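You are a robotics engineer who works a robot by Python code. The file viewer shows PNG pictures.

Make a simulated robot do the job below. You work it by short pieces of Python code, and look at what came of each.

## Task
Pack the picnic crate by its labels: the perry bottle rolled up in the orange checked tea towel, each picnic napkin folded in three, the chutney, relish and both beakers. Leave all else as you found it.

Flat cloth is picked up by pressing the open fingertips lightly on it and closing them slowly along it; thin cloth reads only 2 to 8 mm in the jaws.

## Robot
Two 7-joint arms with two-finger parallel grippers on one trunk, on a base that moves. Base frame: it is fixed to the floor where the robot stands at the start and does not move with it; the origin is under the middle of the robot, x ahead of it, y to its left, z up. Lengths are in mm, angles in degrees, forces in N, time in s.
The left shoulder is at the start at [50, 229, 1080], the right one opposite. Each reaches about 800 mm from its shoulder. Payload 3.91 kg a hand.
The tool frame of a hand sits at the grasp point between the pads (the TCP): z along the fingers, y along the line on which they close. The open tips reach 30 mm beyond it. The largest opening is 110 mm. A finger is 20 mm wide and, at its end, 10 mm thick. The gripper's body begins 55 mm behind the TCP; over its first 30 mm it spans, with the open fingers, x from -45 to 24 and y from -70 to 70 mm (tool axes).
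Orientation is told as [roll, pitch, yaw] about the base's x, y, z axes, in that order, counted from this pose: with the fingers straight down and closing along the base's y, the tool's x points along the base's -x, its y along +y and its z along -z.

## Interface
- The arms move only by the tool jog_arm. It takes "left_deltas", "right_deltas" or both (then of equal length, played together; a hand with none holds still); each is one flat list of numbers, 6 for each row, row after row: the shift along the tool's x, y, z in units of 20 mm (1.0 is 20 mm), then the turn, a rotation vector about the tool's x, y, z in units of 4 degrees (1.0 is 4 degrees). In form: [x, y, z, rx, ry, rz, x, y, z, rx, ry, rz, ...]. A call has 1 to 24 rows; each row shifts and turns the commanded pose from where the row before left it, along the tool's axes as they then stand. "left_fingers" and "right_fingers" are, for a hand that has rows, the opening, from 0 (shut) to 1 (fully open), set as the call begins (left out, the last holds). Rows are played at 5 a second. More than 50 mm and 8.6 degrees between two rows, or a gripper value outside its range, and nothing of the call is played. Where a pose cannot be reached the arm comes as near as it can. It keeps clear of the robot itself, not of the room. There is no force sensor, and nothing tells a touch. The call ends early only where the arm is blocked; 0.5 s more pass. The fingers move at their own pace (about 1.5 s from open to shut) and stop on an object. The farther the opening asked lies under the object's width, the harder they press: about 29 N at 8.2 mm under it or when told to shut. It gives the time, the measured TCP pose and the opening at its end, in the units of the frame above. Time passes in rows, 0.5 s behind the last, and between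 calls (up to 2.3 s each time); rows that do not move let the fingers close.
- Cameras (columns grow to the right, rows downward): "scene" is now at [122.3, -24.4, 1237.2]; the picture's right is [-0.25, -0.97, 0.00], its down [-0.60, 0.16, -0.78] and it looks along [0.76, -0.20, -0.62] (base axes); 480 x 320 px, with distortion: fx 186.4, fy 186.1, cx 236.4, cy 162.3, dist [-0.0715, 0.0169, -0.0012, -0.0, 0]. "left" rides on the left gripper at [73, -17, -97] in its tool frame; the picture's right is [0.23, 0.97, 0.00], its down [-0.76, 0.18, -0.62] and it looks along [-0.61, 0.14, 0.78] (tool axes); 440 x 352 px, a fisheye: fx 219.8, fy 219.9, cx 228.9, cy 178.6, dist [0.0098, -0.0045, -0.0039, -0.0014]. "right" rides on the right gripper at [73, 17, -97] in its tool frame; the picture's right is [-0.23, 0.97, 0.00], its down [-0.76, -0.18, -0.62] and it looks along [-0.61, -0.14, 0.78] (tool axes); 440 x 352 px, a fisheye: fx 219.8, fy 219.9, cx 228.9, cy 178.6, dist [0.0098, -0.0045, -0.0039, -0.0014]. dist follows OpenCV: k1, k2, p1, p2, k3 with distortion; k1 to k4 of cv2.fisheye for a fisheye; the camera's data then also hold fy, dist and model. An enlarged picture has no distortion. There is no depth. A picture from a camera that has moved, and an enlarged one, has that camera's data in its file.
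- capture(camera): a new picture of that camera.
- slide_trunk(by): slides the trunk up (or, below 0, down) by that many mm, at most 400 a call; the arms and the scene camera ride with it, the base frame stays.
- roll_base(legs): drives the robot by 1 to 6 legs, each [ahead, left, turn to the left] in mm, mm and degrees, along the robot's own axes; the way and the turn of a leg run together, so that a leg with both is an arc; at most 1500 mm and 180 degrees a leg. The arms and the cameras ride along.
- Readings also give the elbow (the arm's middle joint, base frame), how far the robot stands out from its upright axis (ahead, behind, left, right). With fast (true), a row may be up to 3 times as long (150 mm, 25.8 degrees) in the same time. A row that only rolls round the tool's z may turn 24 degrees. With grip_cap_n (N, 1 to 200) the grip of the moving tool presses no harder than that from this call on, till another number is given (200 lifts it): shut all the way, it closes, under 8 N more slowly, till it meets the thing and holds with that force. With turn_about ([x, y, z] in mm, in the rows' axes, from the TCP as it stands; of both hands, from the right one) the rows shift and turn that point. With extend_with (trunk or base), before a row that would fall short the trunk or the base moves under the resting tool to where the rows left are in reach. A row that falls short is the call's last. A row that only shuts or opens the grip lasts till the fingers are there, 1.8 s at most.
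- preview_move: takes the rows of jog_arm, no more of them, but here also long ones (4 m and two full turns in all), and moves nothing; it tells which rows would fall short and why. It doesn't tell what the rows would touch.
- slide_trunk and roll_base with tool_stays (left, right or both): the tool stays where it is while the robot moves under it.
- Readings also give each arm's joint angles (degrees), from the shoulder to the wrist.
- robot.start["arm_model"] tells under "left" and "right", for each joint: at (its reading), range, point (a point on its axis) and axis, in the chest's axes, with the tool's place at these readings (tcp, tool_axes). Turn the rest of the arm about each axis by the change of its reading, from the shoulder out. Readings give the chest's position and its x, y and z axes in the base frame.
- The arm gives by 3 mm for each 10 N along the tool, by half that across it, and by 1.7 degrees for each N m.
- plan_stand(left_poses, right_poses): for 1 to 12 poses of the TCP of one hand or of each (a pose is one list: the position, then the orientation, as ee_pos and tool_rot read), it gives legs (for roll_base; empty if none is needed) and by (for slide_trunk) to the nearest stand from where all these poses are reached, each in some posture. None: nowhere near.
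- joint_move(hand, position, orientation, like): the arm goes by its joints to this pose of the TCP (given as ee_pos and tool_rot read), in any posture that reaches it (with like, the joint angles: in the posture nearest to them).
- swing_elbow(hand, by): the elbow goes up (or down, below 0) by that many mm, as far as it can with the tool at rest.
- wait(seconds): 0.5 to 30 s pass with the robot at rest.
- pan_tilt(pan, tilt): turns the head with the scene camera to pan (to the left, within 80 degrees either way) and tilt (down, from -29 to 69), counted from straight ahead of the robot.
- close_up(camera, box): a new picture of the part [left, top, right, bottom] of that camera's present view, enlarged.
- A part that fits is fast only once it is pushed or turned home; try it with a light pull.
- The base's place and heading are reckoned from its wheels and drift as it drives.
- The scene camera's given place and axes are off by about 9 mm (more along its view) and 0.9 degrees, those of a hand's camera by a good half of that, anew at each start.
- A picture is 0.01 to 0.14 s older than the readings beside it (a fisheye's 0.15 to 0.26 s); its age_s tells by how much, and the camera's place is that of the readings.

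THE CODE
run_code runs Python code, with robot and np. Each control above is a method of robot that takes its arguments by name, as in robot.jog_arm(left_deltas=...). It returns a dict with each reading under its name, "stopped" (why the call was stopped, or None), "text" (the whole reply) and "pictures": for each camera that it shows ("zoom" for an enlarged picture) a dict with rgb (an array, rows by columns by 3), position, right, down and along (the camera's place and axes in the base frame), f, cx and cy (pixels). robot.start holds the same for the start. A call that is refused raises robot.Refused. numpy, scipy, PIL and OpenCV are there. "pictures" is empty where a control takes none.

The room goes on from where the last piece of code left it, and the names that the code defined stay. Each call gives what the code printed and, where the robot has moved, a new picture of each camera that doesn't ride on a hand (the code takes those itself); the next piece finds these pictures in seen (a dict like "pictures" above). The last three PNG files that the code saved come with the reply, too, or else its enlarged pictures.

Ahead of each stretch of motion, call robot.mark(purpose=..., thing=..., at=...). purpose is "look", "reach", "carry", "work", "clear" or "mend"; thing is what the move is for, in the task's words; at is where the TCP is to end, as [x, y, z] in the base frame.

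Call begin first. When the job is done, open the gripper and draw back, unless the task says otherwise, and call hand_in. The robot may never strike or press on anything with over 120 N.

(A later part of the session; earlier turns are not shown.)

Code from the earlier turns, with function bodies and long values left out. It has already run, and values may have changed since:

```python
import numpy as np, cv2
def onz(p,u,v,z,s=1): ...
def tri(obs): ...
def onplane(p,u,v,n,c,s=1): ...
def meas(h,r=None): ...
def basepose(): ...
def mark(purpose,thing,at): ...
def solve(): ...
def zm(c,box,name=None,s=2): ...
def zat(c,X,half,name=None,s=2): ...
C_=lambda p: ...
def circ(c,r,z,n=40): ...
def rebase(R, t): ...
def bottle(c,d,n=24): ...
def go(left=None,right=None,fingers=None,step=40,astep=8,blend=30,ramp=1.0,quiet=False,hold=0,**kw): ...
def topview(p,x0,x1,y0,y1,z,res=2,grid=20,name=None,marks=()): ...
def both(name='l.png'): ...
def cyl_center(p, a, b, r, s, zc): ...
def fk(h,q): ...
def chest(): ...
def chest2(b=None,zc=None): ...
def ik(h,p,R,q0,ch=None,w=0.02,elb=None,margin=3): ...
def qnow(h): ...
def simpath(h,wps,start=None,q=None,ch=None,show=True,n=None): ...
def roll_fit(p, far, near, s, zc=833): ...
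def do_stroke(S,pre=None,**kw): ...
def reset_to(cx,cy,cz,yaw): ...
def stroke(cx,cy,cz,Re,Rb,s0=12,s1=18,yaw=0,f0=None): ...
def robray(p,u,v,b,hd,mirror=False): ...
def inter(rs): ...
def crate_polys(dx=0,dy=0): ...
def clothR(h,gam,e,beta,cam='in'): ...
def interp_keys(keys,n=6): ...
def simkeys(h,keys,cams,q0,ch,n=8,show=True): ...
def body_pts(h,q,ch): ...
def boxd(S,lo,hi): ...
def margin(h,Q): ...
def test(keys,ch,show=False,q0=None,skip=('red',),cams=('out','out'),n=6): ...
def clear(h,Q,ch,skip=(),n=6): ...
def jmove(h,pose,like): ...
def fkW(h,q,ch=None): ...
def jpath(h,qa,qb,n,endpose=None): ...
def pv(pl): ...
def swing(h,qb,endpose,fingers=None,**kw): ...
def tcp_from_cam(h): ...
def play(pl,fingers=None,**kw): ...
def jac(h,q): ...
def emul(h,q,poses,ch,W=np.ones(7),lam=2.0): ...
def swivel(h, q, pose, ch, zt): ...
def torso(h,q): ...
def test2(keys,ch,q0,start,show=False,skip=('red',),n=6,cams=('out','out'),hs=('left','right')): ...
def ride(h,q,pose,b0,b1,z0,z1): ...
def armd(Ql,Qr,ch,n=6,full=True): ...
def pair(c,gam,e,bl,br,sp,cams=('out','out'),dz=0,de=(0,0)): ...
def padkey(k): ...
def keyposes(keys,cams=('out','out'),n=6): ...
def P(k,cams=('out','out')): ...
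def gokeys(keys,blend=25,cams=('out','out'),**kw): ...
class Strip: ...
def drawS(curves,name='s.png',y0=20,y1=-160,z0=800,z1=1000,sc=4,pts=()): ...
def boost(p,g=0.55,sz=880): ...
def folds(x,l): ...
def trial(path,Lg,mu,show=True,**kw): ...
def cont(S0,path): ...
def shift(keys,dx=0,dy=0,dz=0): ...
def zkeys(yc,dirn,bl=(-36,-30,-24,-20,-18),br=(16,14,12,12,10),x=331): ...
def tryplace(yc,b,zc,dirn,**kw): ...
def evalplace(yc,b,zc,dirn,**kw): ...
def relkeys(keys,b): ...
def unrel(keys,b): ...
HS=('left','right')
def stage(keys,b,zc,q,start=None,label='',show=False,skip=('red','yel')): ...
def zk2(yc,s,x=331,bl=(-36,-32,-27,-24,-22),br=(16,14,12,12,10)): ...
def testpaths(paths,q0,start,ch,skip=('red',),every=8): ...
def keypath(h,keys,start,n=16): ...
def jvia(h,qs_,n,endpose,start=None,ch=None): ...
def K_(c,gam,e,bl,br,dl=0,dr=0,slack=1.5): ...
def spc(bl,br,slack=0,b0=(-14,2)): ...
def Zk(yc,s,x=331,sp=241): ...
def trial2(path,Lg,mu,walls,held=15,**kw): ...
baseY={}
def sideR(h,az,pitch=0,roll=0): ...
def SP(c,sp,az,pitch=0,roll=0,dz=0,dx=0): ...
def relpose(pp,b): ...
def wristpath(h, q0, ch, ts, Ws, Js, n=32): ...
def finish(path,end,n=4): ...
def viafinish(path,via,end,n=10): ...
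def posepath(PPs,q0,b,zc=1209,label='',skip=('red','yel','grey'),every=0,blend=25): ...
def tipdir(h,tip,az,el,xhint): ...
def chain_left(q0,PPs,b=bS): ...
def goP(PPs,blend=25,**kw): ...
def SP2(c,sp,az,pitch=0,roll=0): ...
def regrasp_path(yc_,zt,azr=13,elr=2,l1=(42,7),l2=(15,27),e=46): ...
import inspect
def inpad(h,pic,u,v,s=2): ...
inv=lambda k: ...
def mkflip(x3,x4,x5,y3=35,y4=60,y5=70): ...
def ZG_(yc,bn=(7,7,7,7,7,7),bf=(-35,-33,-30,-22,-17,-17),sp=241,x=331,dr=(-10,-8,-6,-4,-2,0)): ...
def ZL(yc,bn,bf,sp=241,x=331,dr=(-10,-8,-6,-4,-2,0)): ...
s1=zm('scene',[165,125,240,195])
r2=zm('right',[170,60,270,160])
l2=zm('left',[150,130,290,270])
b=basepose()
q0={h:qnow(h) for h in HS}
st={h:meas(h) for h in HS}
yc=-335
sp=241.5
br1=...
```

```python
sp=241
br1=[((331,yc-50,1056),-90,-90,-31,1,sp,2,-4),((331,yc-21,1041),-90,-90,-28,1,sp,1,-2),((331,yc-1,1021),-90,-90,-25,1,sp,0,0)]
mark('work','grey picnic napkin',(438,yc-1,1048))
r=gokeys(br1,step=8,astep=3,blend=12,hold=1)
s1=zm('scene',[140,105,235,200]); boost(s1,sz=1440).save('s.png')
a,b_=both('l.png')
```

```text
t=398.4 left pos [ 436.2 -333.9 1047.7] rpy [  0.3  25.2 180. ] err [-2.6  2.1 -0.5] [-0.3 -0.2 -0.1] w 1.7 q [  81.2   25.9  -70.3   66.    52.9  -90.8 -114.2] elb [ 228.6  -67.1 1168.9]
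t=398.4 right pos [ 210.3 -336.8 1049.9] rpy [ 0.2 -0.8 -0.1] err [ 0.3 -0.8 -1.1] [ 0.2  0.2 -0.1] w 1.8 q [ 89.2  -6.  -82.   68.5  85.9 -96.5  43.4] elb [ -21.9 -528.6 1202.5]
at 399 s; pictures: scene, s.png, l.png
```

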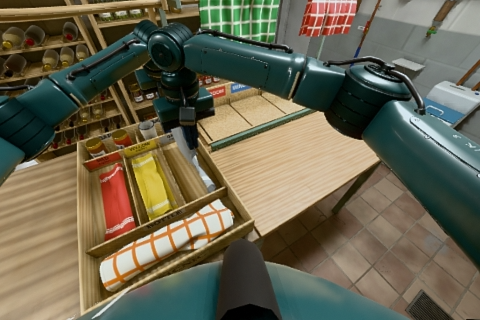

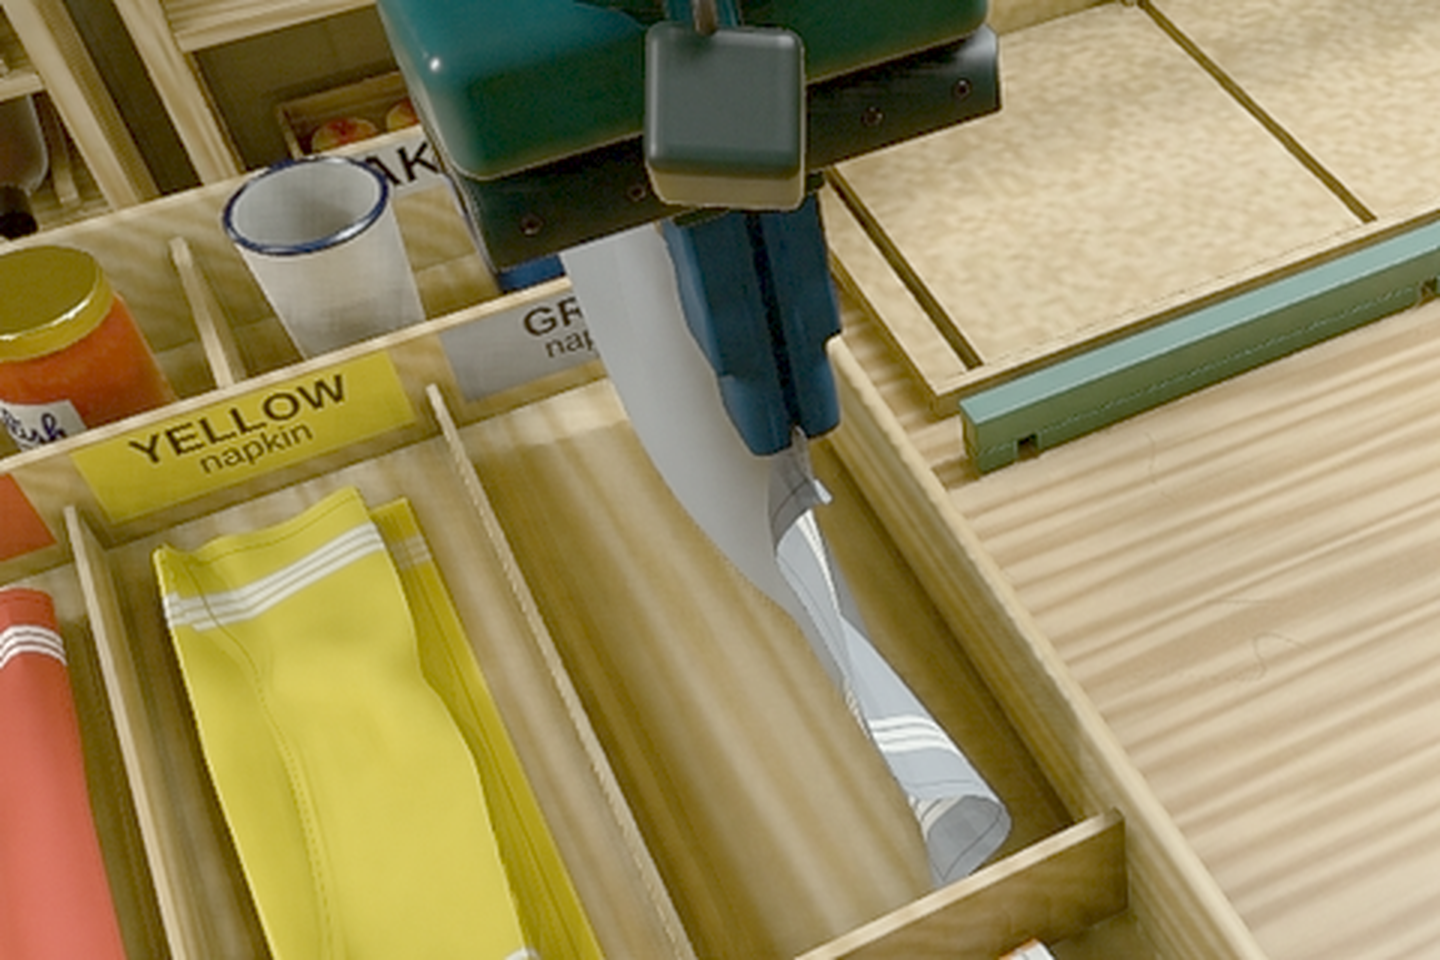

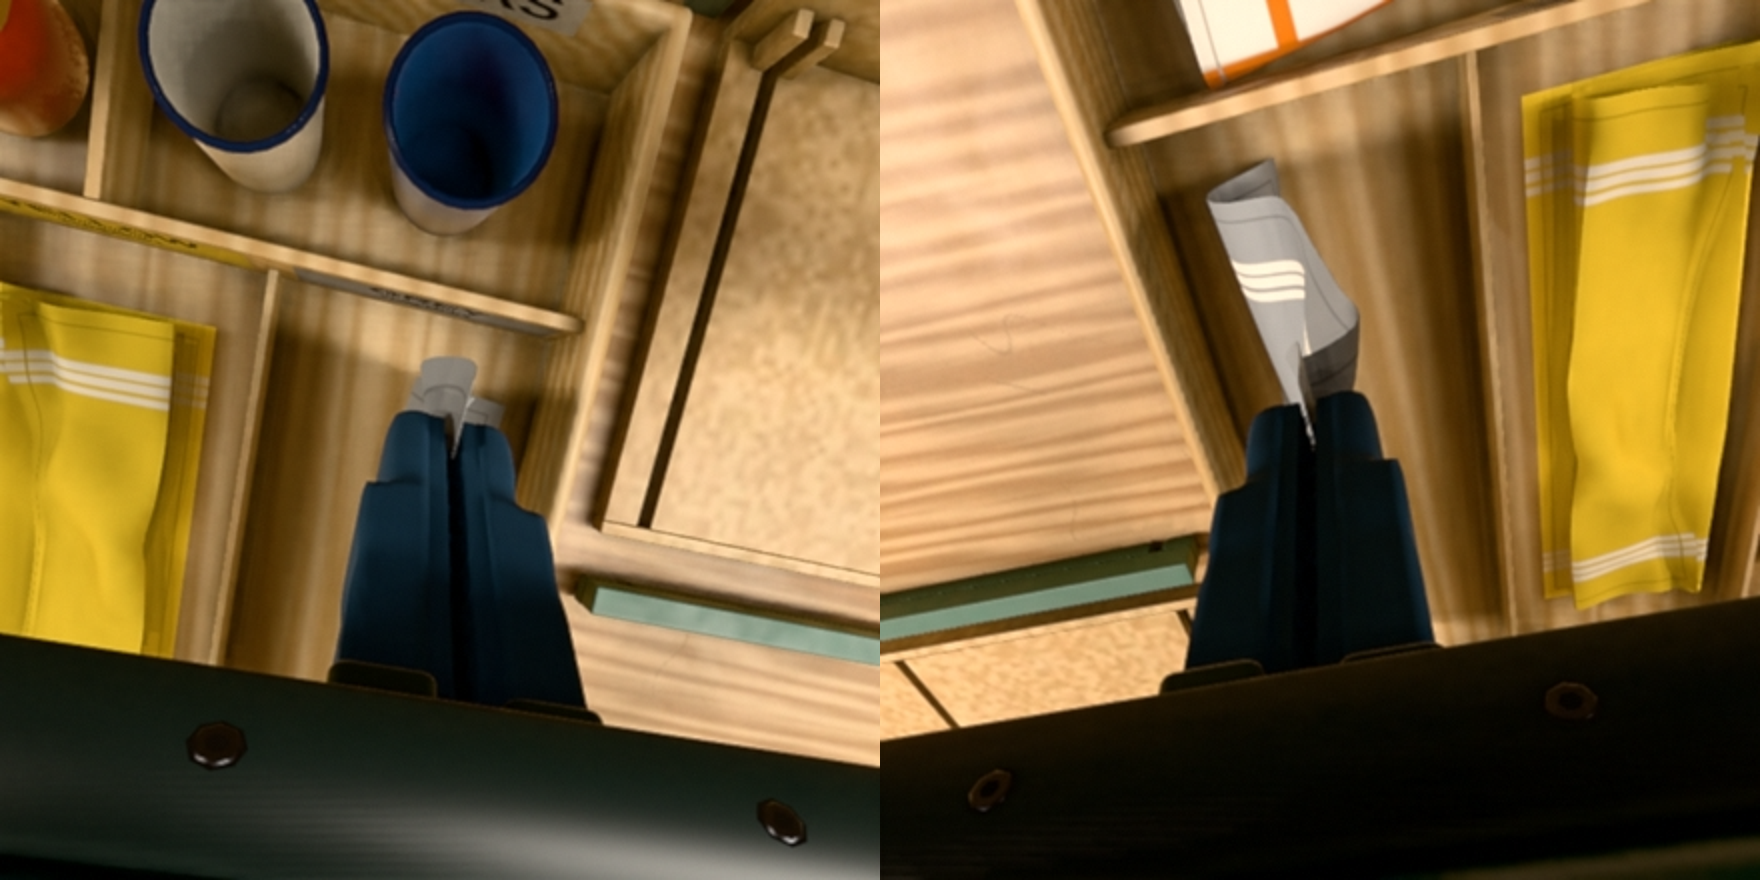

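```python
r2=zm('right',[170,70,270,170]); boost(r2,sz=1100).save('r.png')
s2=zm('scene',[185,150,235,200]); boost(s2,sz=1200).save('s.png')
l2=zm('left',[195,120,275,200]); boost(l2,sz=1100).save('l.png')
print('corner',tri([(s1,936,886,3),(b_,1271-880,160,2)]))
print('bulge',tri([(s1,1008,820,3),(b_,1208-880,197,2)]))
print('top of loop',tri([(s1,935,808,3),(b_,1275-880,195,2)]))
```

```text
corner (array([ 190.8, -348.7,  826.7]), [0.2, 0.2])
bulge (array([ 196.1, -376.9,  835.6]), [1.3, 1.3])
top of loop (array([ 195.8, -350.9,  861.1]), [3.8, 3.8])
at 399 s; pictures: r.png, s.png, l.png
```

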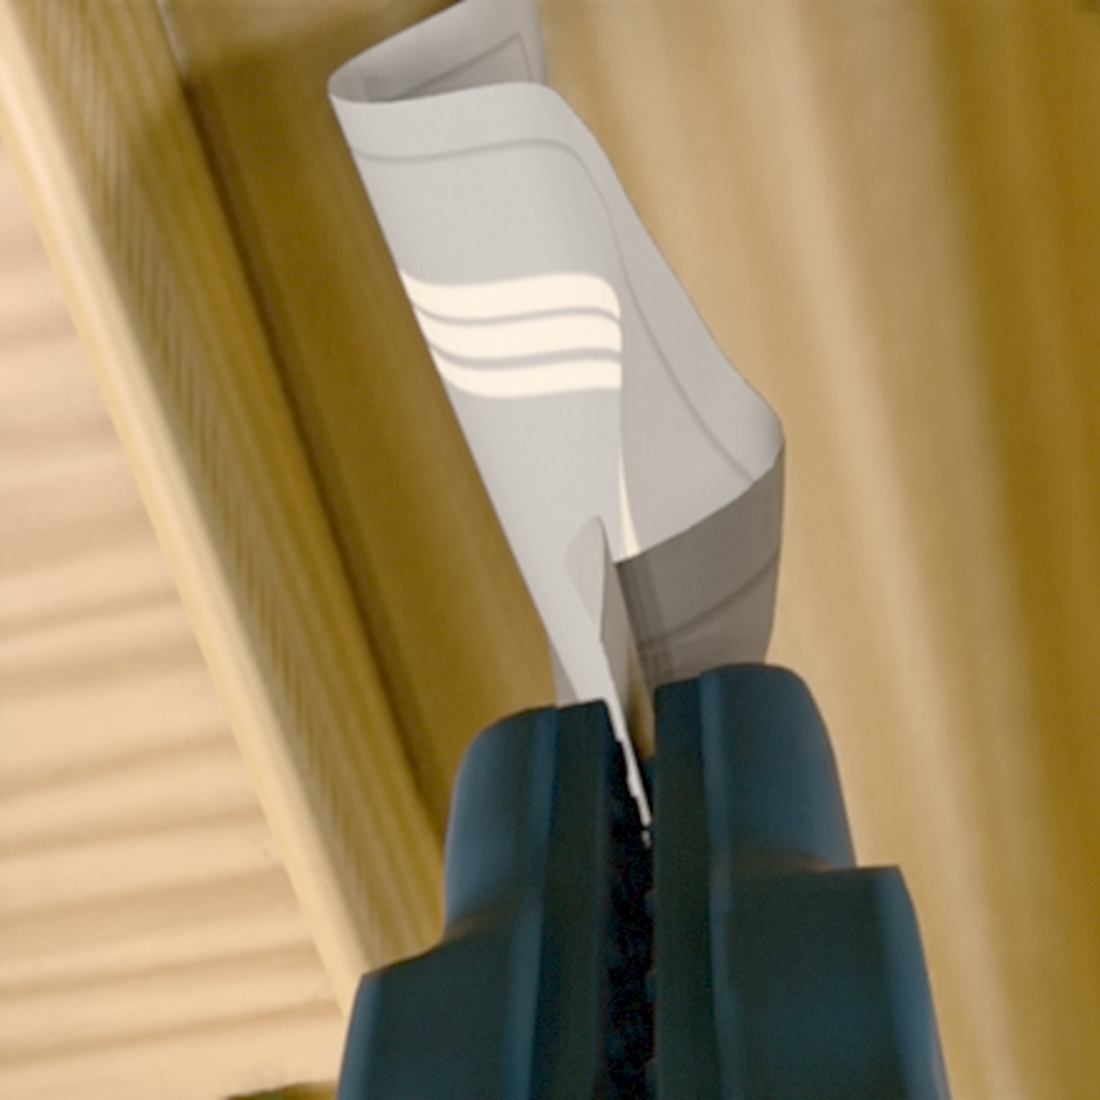

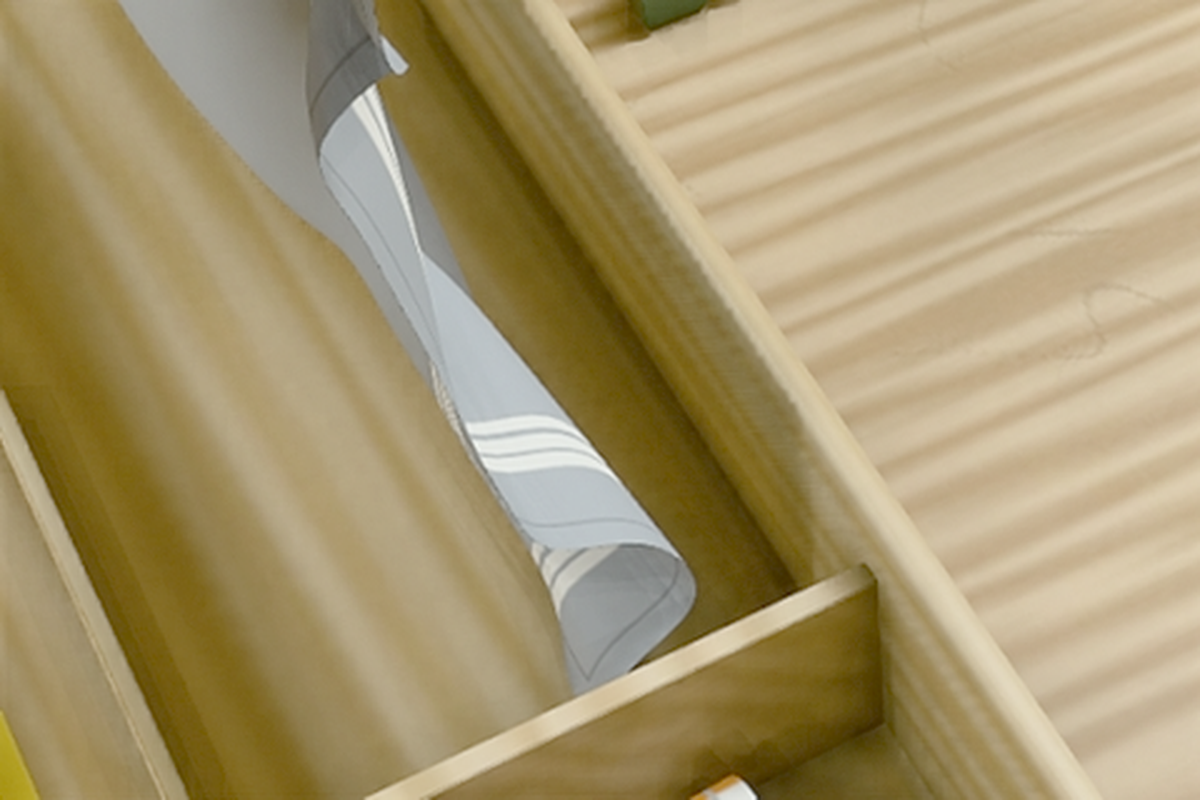

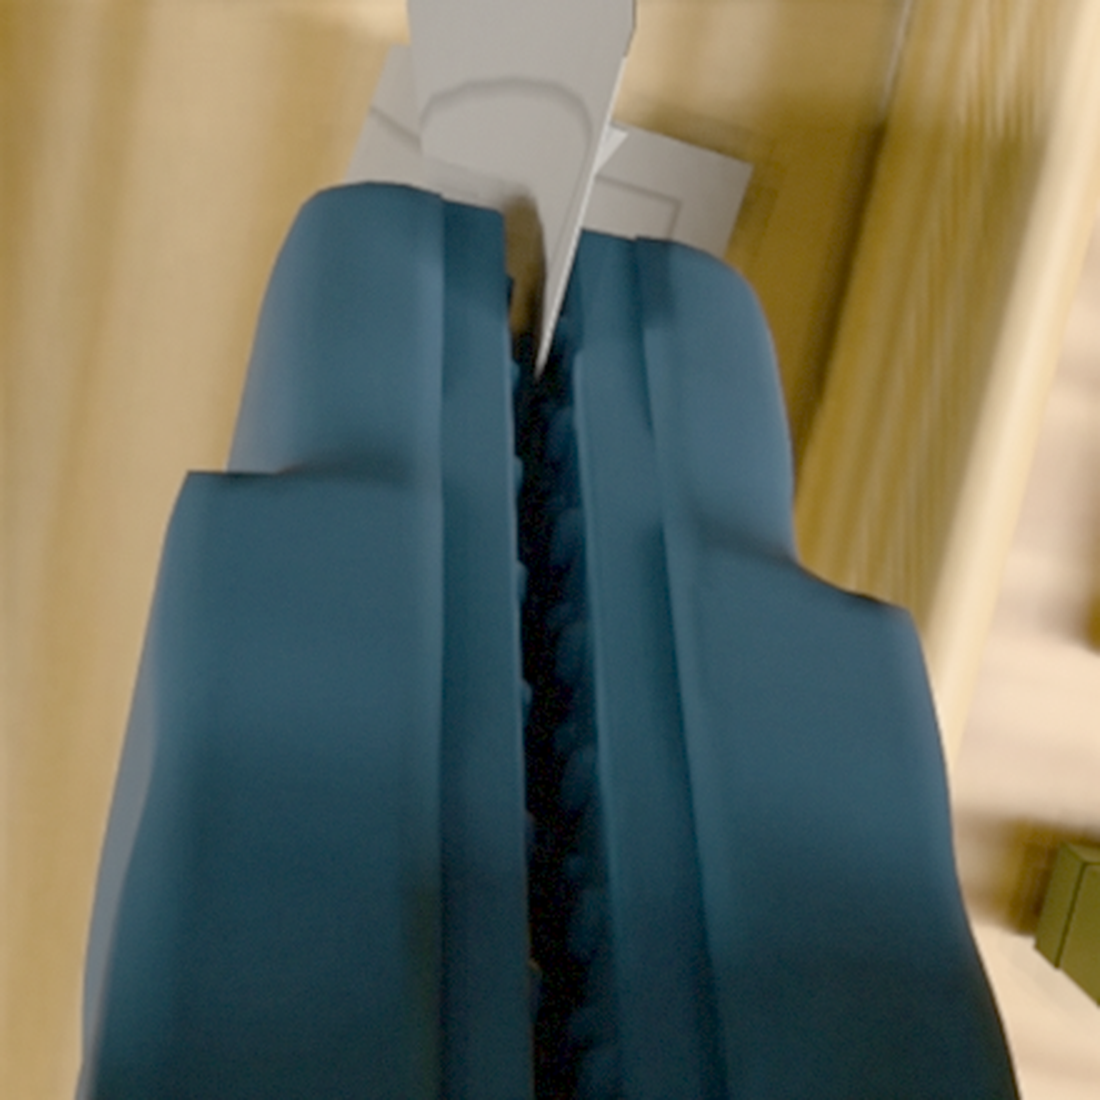

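```python
print('far corner',[onz(l2,753,165,z,2.5).round() for z in (809,815,822)])
print('far edge bulge',[onplane(l2,390,47,(1,0,0),x,2.5).round() for x in (466,470,474)])
print('sliver',[onz(s2,465,290,z,2.5).round() for z in (809,815)])
for uv in [(535,545),(560,610),(500,495),(470,450),(430,380),(345,250),(260,180),(125,10)]: print(uv,[onz(s2,*uv,z,2.5).round() for z in (809,825,840)])
```

```text
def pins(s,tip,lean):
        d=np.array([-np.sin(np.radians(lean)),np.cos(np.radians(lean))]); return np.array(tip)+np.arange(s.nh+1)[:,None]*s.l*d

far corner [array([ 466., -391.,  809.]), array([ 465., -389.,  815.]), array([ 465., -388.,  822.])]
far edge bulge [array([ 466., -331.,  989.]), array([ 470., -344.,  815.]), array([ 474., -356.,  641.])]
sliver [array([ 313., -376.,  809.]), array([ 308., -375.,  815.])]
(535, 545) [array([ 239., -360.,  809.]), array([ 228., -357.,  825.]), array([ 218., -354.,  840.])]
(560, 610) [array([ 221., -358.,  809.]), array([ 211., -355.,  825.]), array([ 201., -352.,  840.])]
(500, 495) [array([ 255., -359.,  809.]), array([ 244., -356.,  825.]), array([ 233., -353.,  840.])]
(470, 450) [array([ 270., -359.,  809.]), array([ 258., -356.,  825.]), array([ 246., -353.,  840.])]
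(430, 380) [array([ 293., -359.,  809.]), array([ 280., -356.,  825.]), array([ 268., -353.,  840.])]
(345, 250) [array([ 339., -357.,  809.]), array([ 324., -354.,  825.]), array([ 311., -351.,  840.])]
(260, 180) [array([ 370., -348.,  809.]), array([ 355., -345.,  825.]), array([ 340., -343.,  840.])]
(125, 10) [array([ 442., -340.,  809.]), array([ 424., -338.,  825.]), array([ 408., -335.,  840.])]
at 399 s; pictures: none, as the robot has not moved
```

```python
mark('mend','grey picnic napkin',(438,-300,1062))
r=gokeys([((331,-320,1031),-90,-90,-24,1,sp,0,0,-3),((331,-300,1037),-90,-90,-24,1,sp,0,0,-6)],step=8,astep=3,blend=10,hold=1)
s1=zm('scene',[150,115,235,200]); boost(s1,sz=1440).save('s.png')
a,b_=both('l.png')
```

```text
t=400.7 left pos [ 437.3 -299.4 1060. ] rpy [  0.1  23.9 179.9] err [-2.   0.6 -1.4] [-0.1  0.1 -0.1] w 1.7 q [  81.1   31.9  -68.6   71.7   55.2  -93.4 -115.5] elb [ 232.1  -37.1 1170.7]
t=400.7 right pos [ 211.8 -299.4 1069.8] rpy [ 0.2 -0.8 -0.1] err [ 1.9  0.6 -0.2] [ 0.2  0.2 -0.1] w 1.8 q [ 91.1 -11.6 -80.5  65.1  86.6 -98.1  45.6] elb [ -14.5 -501.4 1212.6]
at 402 s; pictures: scene, s.png, l.png
```

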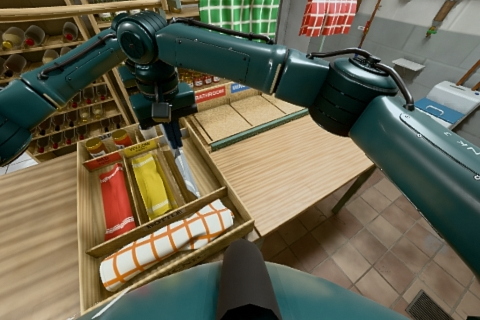

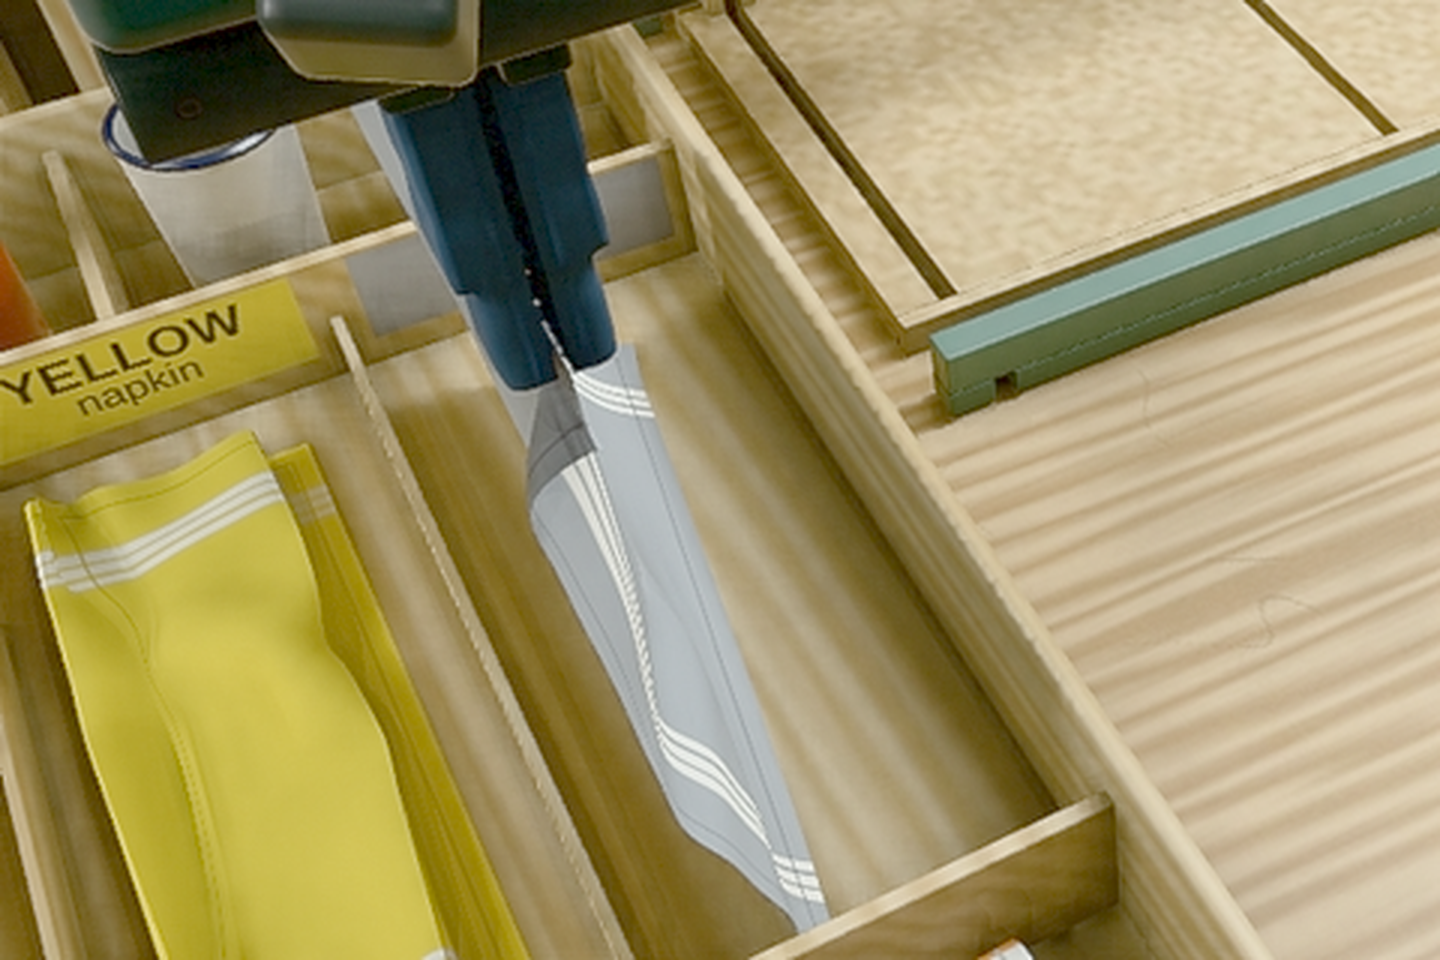

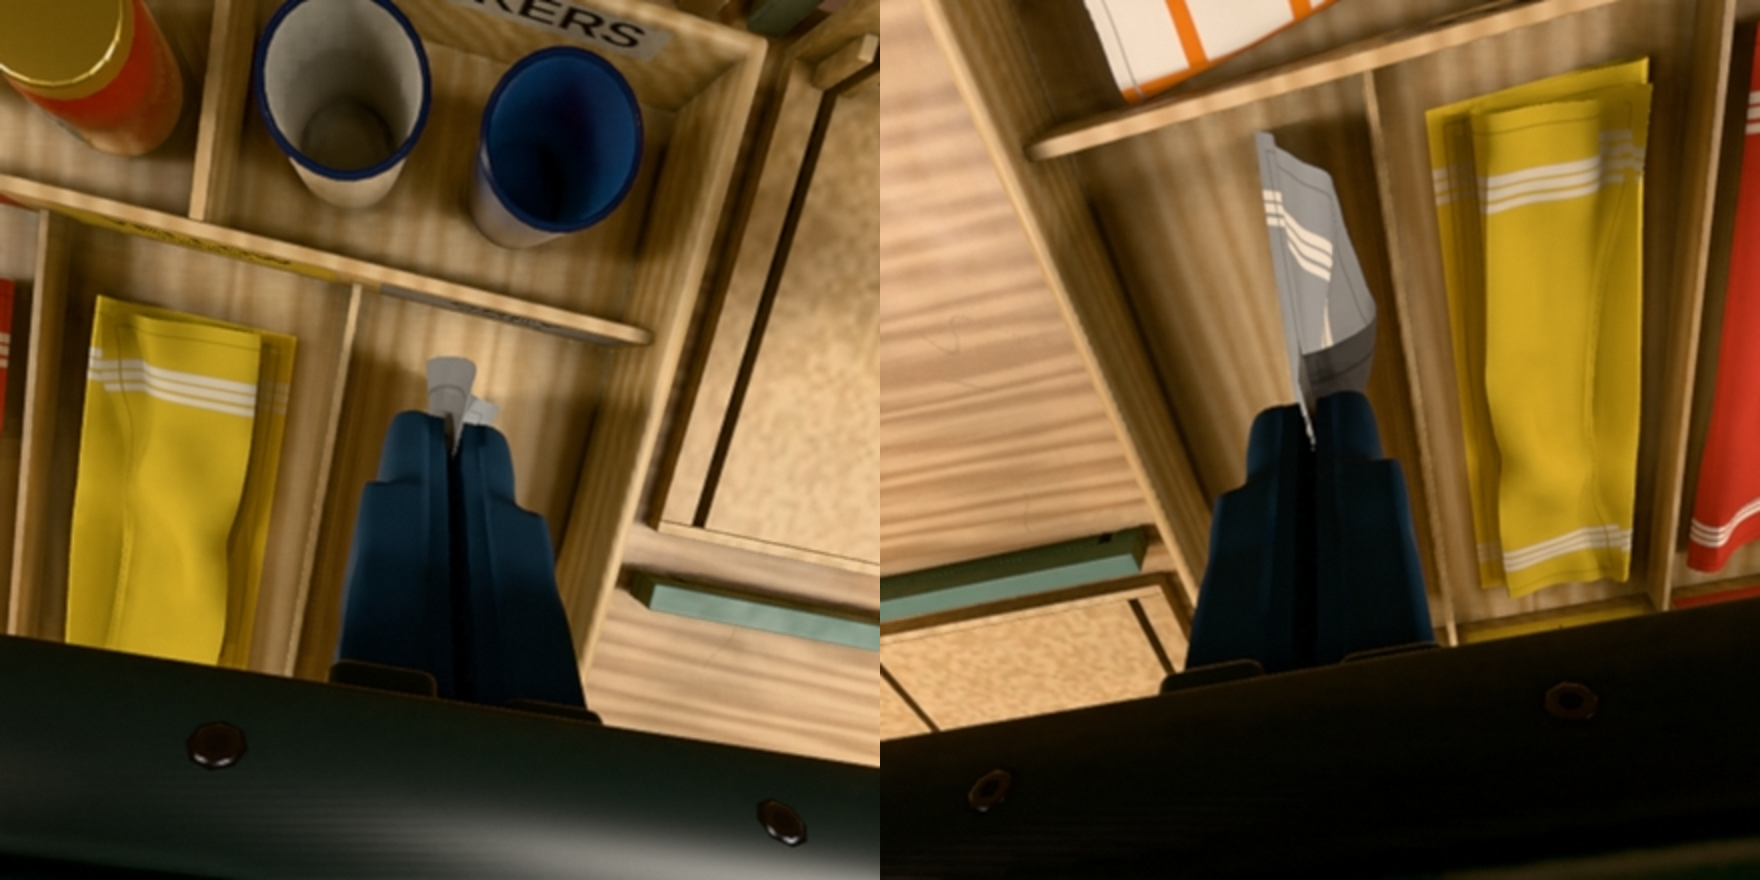

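```python
r2=zm('right',[170,65,270,165]); boost(r2,sz=1100).save('r.png')
print('far corner',tri([(s1,633,345,3),(a,500,407,2)]))
print('near stripe hem',tri([(s1,823,897,3),(b_,1266-880,192,2)]),tri([(s1,812,860,3),(b_,1268-880,224,2)]))
for uv in [(633,345),(655,410),(700,545),(760,720),(812,860),(830,920)]: print(uv,onz(s1,*uv,809,3))
print('near corner',[onz(b_,1257-880,131,z,2) for z in (809,820)])
print('bend',tri([(s1,685,830,3),(b_,1331-880,175,2)]),'bend2',tri([(s1,790,915,3),(b_,1277-880,146,2)]))
```

```text
far corner (array([ 460.2, -359.7,  810.6]), [4.9, 4.9])
near stripe hem (array([ 211.9, -325.8,  803.4]), [4.1, 4.1]) (array([ 225.4, -328.4,  803.4]), [3.8, 3.8])
(633, 345) [ 463. -365.  809.]
(655, 410) [ 426.4 -359.8  809. ]
(700, 545) [ 357.1 -349.5  809. ]
(760, 720) [ 278.  -338.3  809. ]
(812, 860) [ 221.7 -331.5  809. ]
(830, 920) [ 200.  -327.7  809. ]
near corner [array([ 187. , -318.4,  809. ]), array([ 185.6, -317.4,  820. ])]
bend (array([ 195.6, -292.9,  886.6]), [3.3, 3.3]) bend2 (array([ 190.3, -312.3,  836.2]), [2.9, 2.9])
at 402 s; pictures: r.png
```

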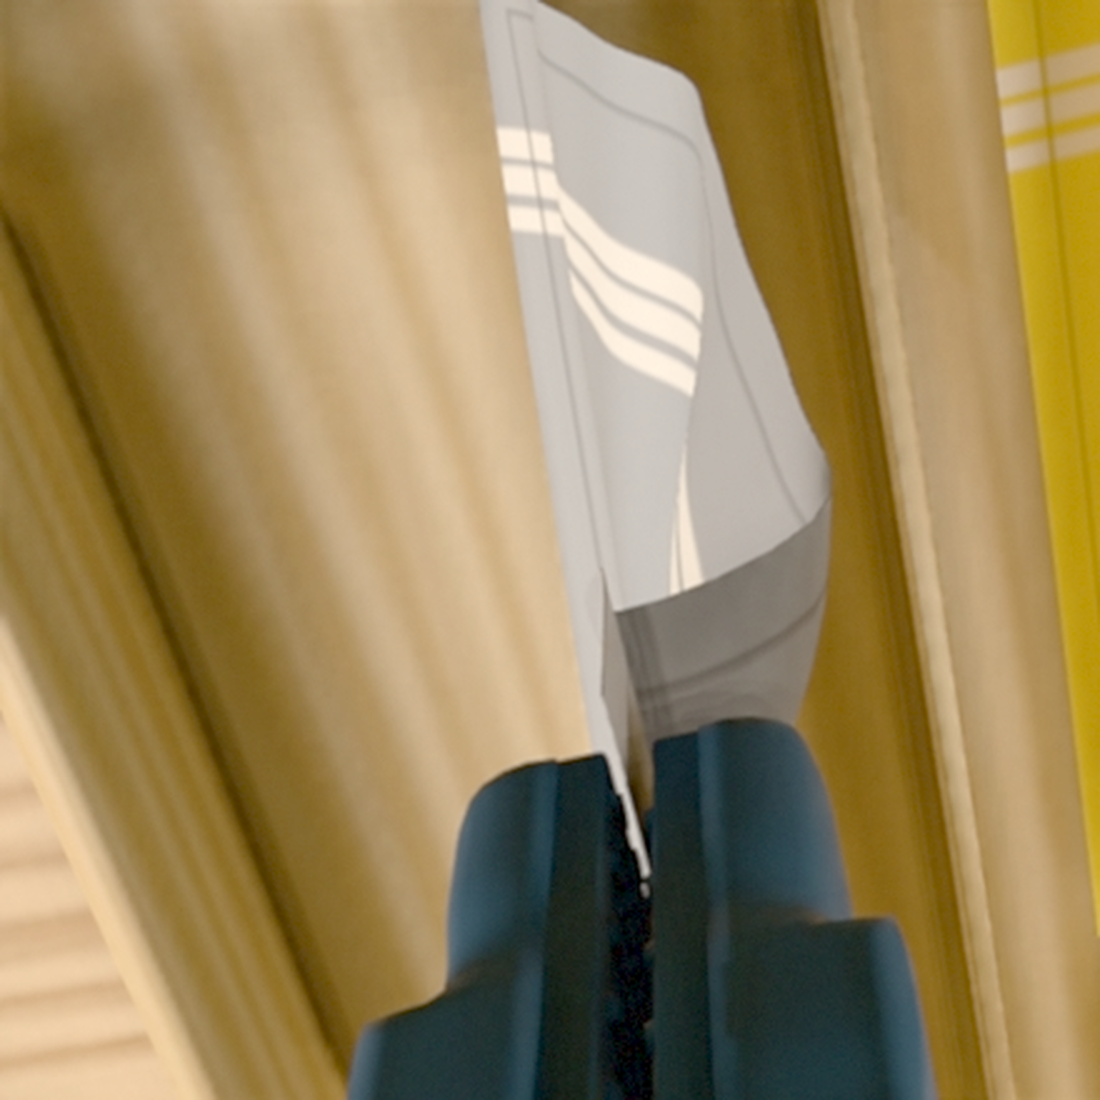

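```python
mark('mend','grey picnic napkin',(436,-392,1092))
r=gokeys([((331,-306,1060),-90,-90,-28,1,sp,0,0,10),((331,-350,1066),-90,-90,-31,1,sp,1,-2,12),((331,-391,1060),-90,-90,-32,1,sp,2,-4,12)],step=14,astep=4,blend=20,hold=3)
s1=zm('scene',[165,115,245,200]); boost(s1,sz=1440).save('s.png')
a,b_=both('l.png')
r2=zm('right',[170,65,270,165]); boost(r2,sz=1100).save('r.png')
```

```text
t=404.9 left pos [ 434.2 -389.8 1089.9] rpy [   2.5   31.9 -178.8] err [-1.4  0.3 -1.5] [-0.1  0.1 -0.1] w 1.7 q [  85.9   17.6  -72.    59.7   48.5  -89.2 -111.4] elb [ 219.4 -107.9 1191.3]
t=404.9 right pos [ 210.7 -392.9 1082.8] rpy [ 3.8 -0.9 -0.1] err [ 0.7  0.2 -1.1] [-0.2  0.1 -0. ] w 1.8 q [ 90.7   1.5 -78.   69.3  88.9 -98.5  37.1] elb [ -42.8 -563.2 1215.3]
at 405 s; pictures: scene, s.png, l.png, r.png
```

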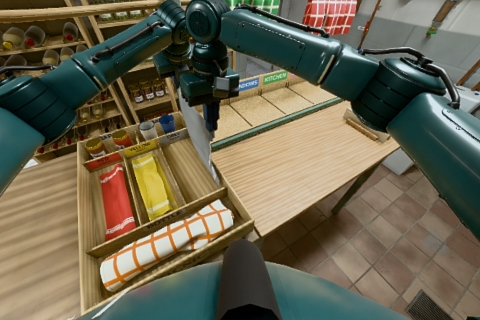

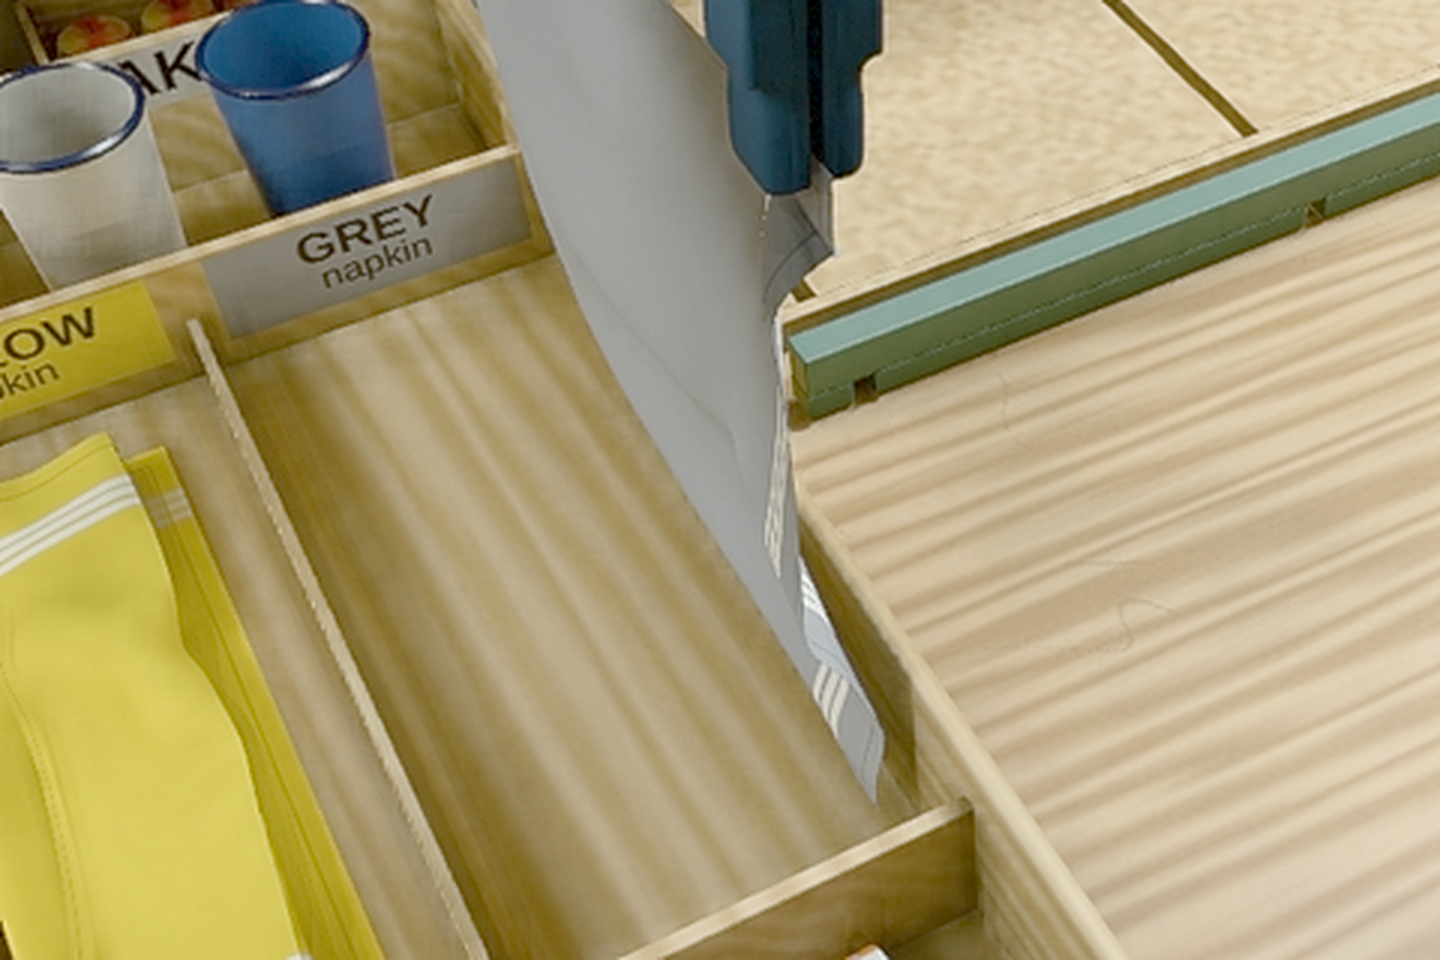

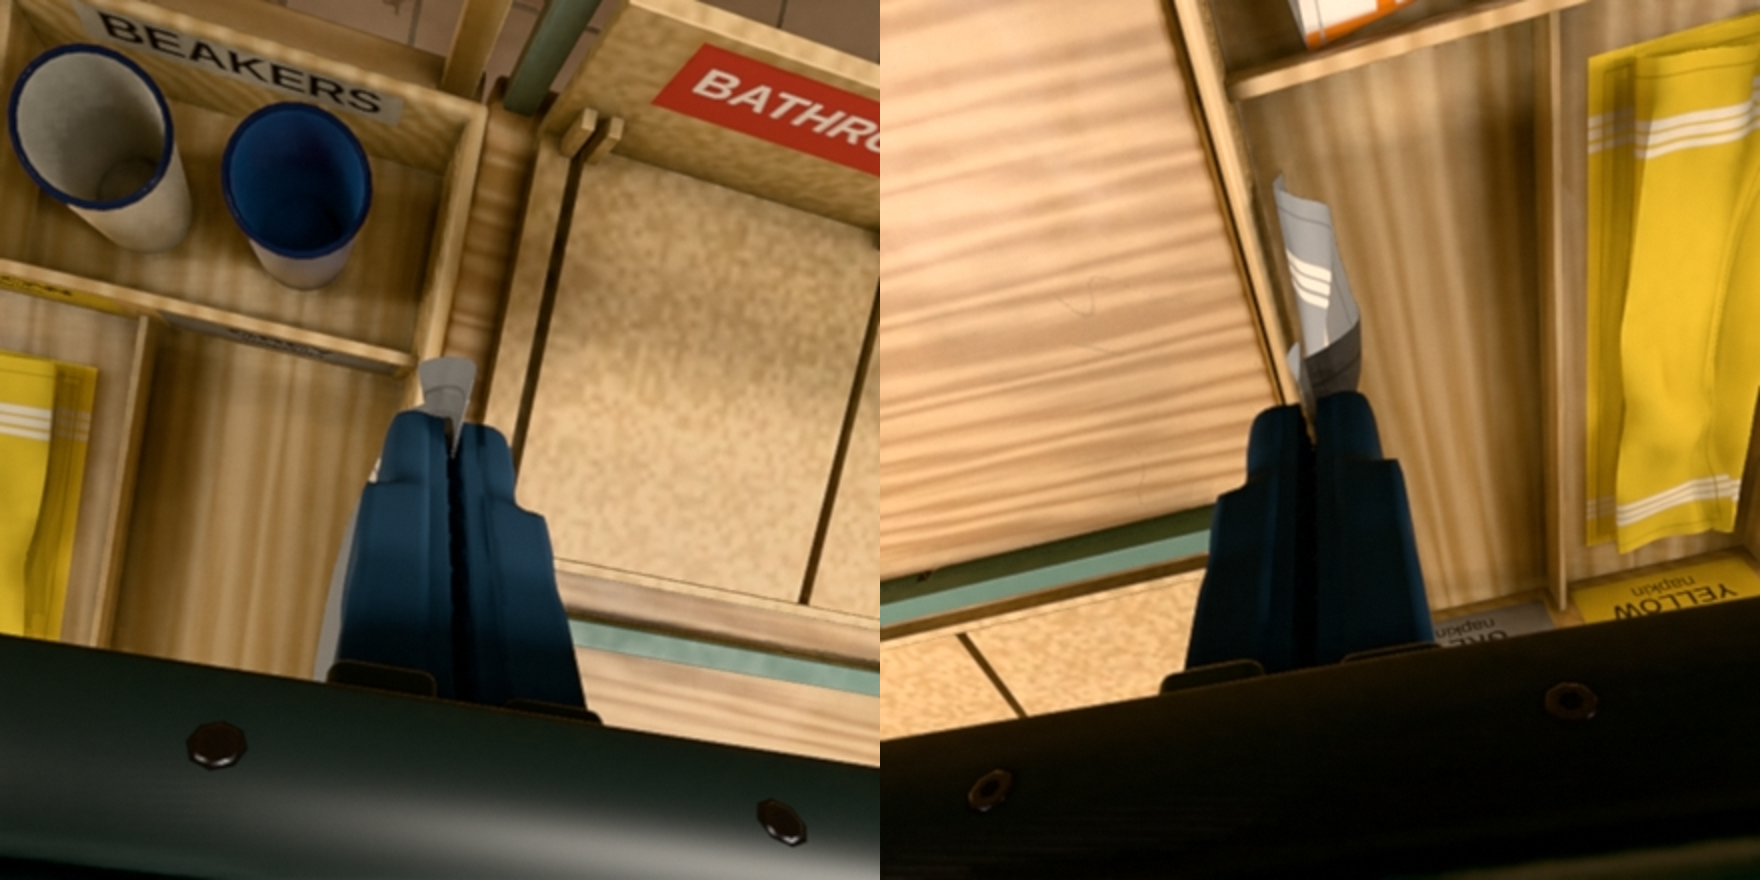

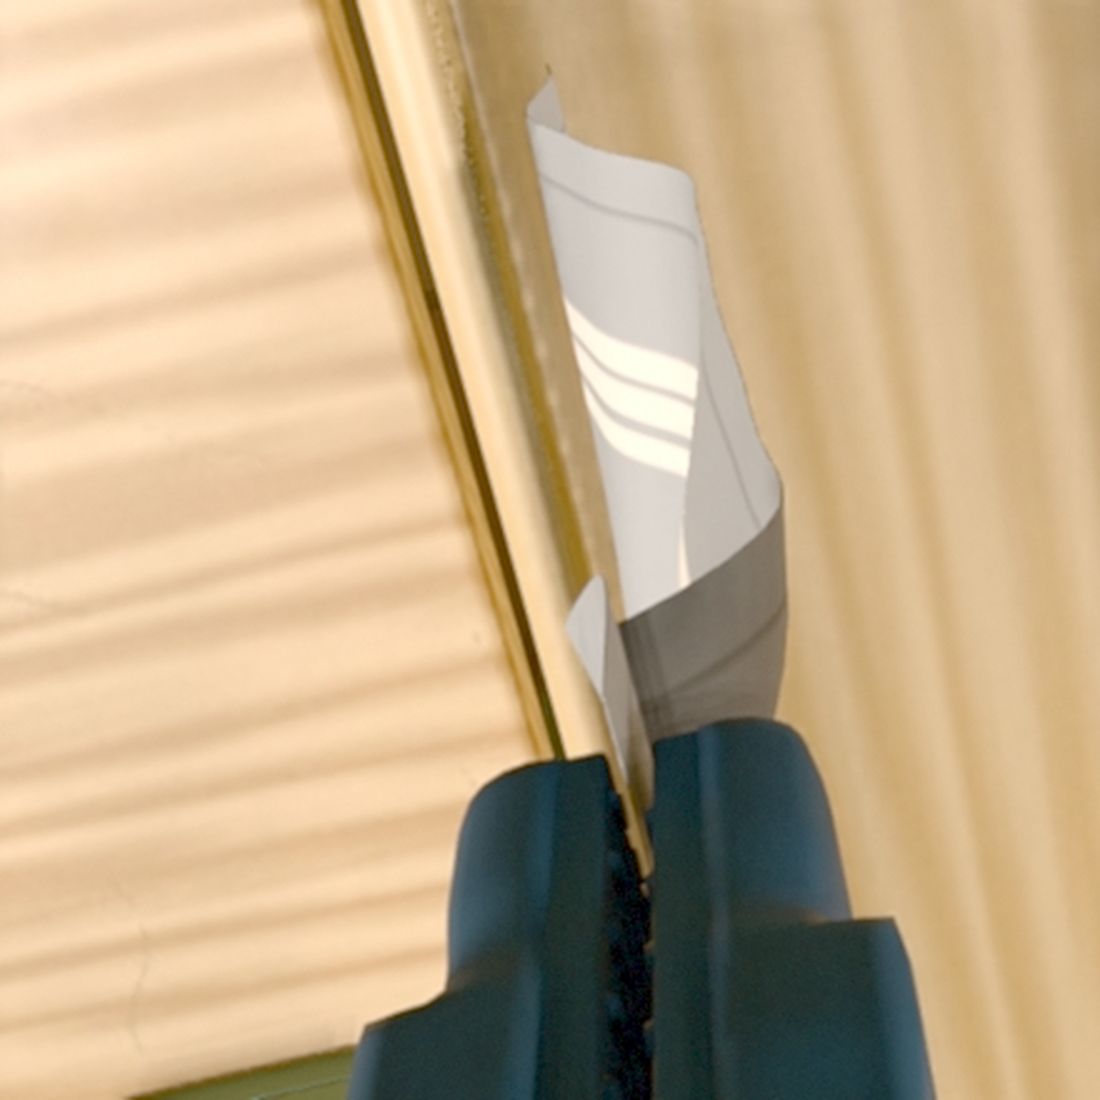

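```python
for nm,(a_,b2_) in {'corner':((876,803),(548,66)),'bend2':((885,738),(528,112)),'bend':((802,610),(692,176)),'stripe hem':((838,738),(565,160))}.items():
    print(nm,tri([(s1,*a_,3),(r2,*b2_,2.5)]))
for h in HS:
    p,R=meas(h); print(h,p+30*R[:,2])
for uv in [(876,803),(838,738),(812,695),(760,612),(700,520),(640,420),(590,325),(555,250)]:
    print(uv,[onplane(s1,*uv,(0,1,0),y,3).round() for y in (-380,-385,-390)])
```

```text
corner (array([ 202.2, -389.6,  822.5]), [1.4, 1.4])
bend2 (array([ 201.6, -393.9,  853. ]), [1.9, 1.9])
bend (array([ 199.3, -374.8,  924.8]), [0.9, 0.9])
stripe hem (array([ 212.2, -387.4,  845.1]), [1.6, 1.6])
left [ 450.  -390.7 1064.5]
right [ 211.2 -390.9 1052.9]
(876, 803) [array([ 175., -380.,  865.]), array([ 187., -385.,  845.]), array([ 199., -390.,  826.])]
(838, 738) [array([ 197., -380.,  868.]), array([ 210., -385.,  849.]), array([ 224., -390.,  830.])]
(812, 695) [array([ 213., -380.,  870.]), array([ 227., -385.,  851.]), array([ 241., -390.,  832.])]
(760, 612) [array([ 247., -380.,  871.]), array([ 262., -385.,  852.]), array([ 278., -390.,  833.])]
(700, 520) [array([ 289., -380.,  871.]), array([ 306., -385.,  852.]), array([ 324., -390.,  833.])]
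(640, 420) [array([ 333., -380.,  876.]), array([ 352., -385.,  857.]), array([ 371., -390.,  838.])]
(590, 325) [array([ 369., -380.,  887.]), array([ 389., -385.,  869.]), array([ 410., -390.,  851.])]
(555, 250) [array([ 392., -380.,  902.]), array([ 413., -385.,  884.]), array([ 435., -390.,  866.])]
at 405 s; pictures: none, as the robot has not moved
```

```python
mark('work','grey picnic napkin',(437,-342,1066))
r=gokeys([((331,-390,1055),-90,-90,-31,1,sp,2,-3,12),((331,-342,1035),-90,-90,-27,1,sp,0,0,11)],step=9,astep=3,blend=4,hold=0)
s1=zm('scene',[160,120,240,200]); boost(s1,sz=1440).save('s.png')
a,b_=both('l.png')
r2=zm('right',[170,65,270,165]); boost(r2,sz=1100).save('r.png')
```

```text
t=407.0 left pos [ 435.6 -339.3 1066.2] rpy [  0.1  27.3 180. ] err [-2.2  2.7 -1. ] [-0.1 -0.3 -0. ] w 1.7 q [  82.7   25.3  -70.7   66.4   51.8  -91.7 -113.6] elb [ 229.   -70.4 1176.5]
t=407.0 right pos [ 210.3 -343.8 1059.9] rpy [-0.1 -1.2  0.2] err [ 0.3 -1.8  0.4] [-0.1 -0.2  0.2] w 1.8 q [ 89.5  -5.6 -80.9  68.6  85.3 -97.5  42.6] elb [ -26.4 -531.6 1206.7]
at 407 s; pictures: scene, s.png, l.png, r.png
```

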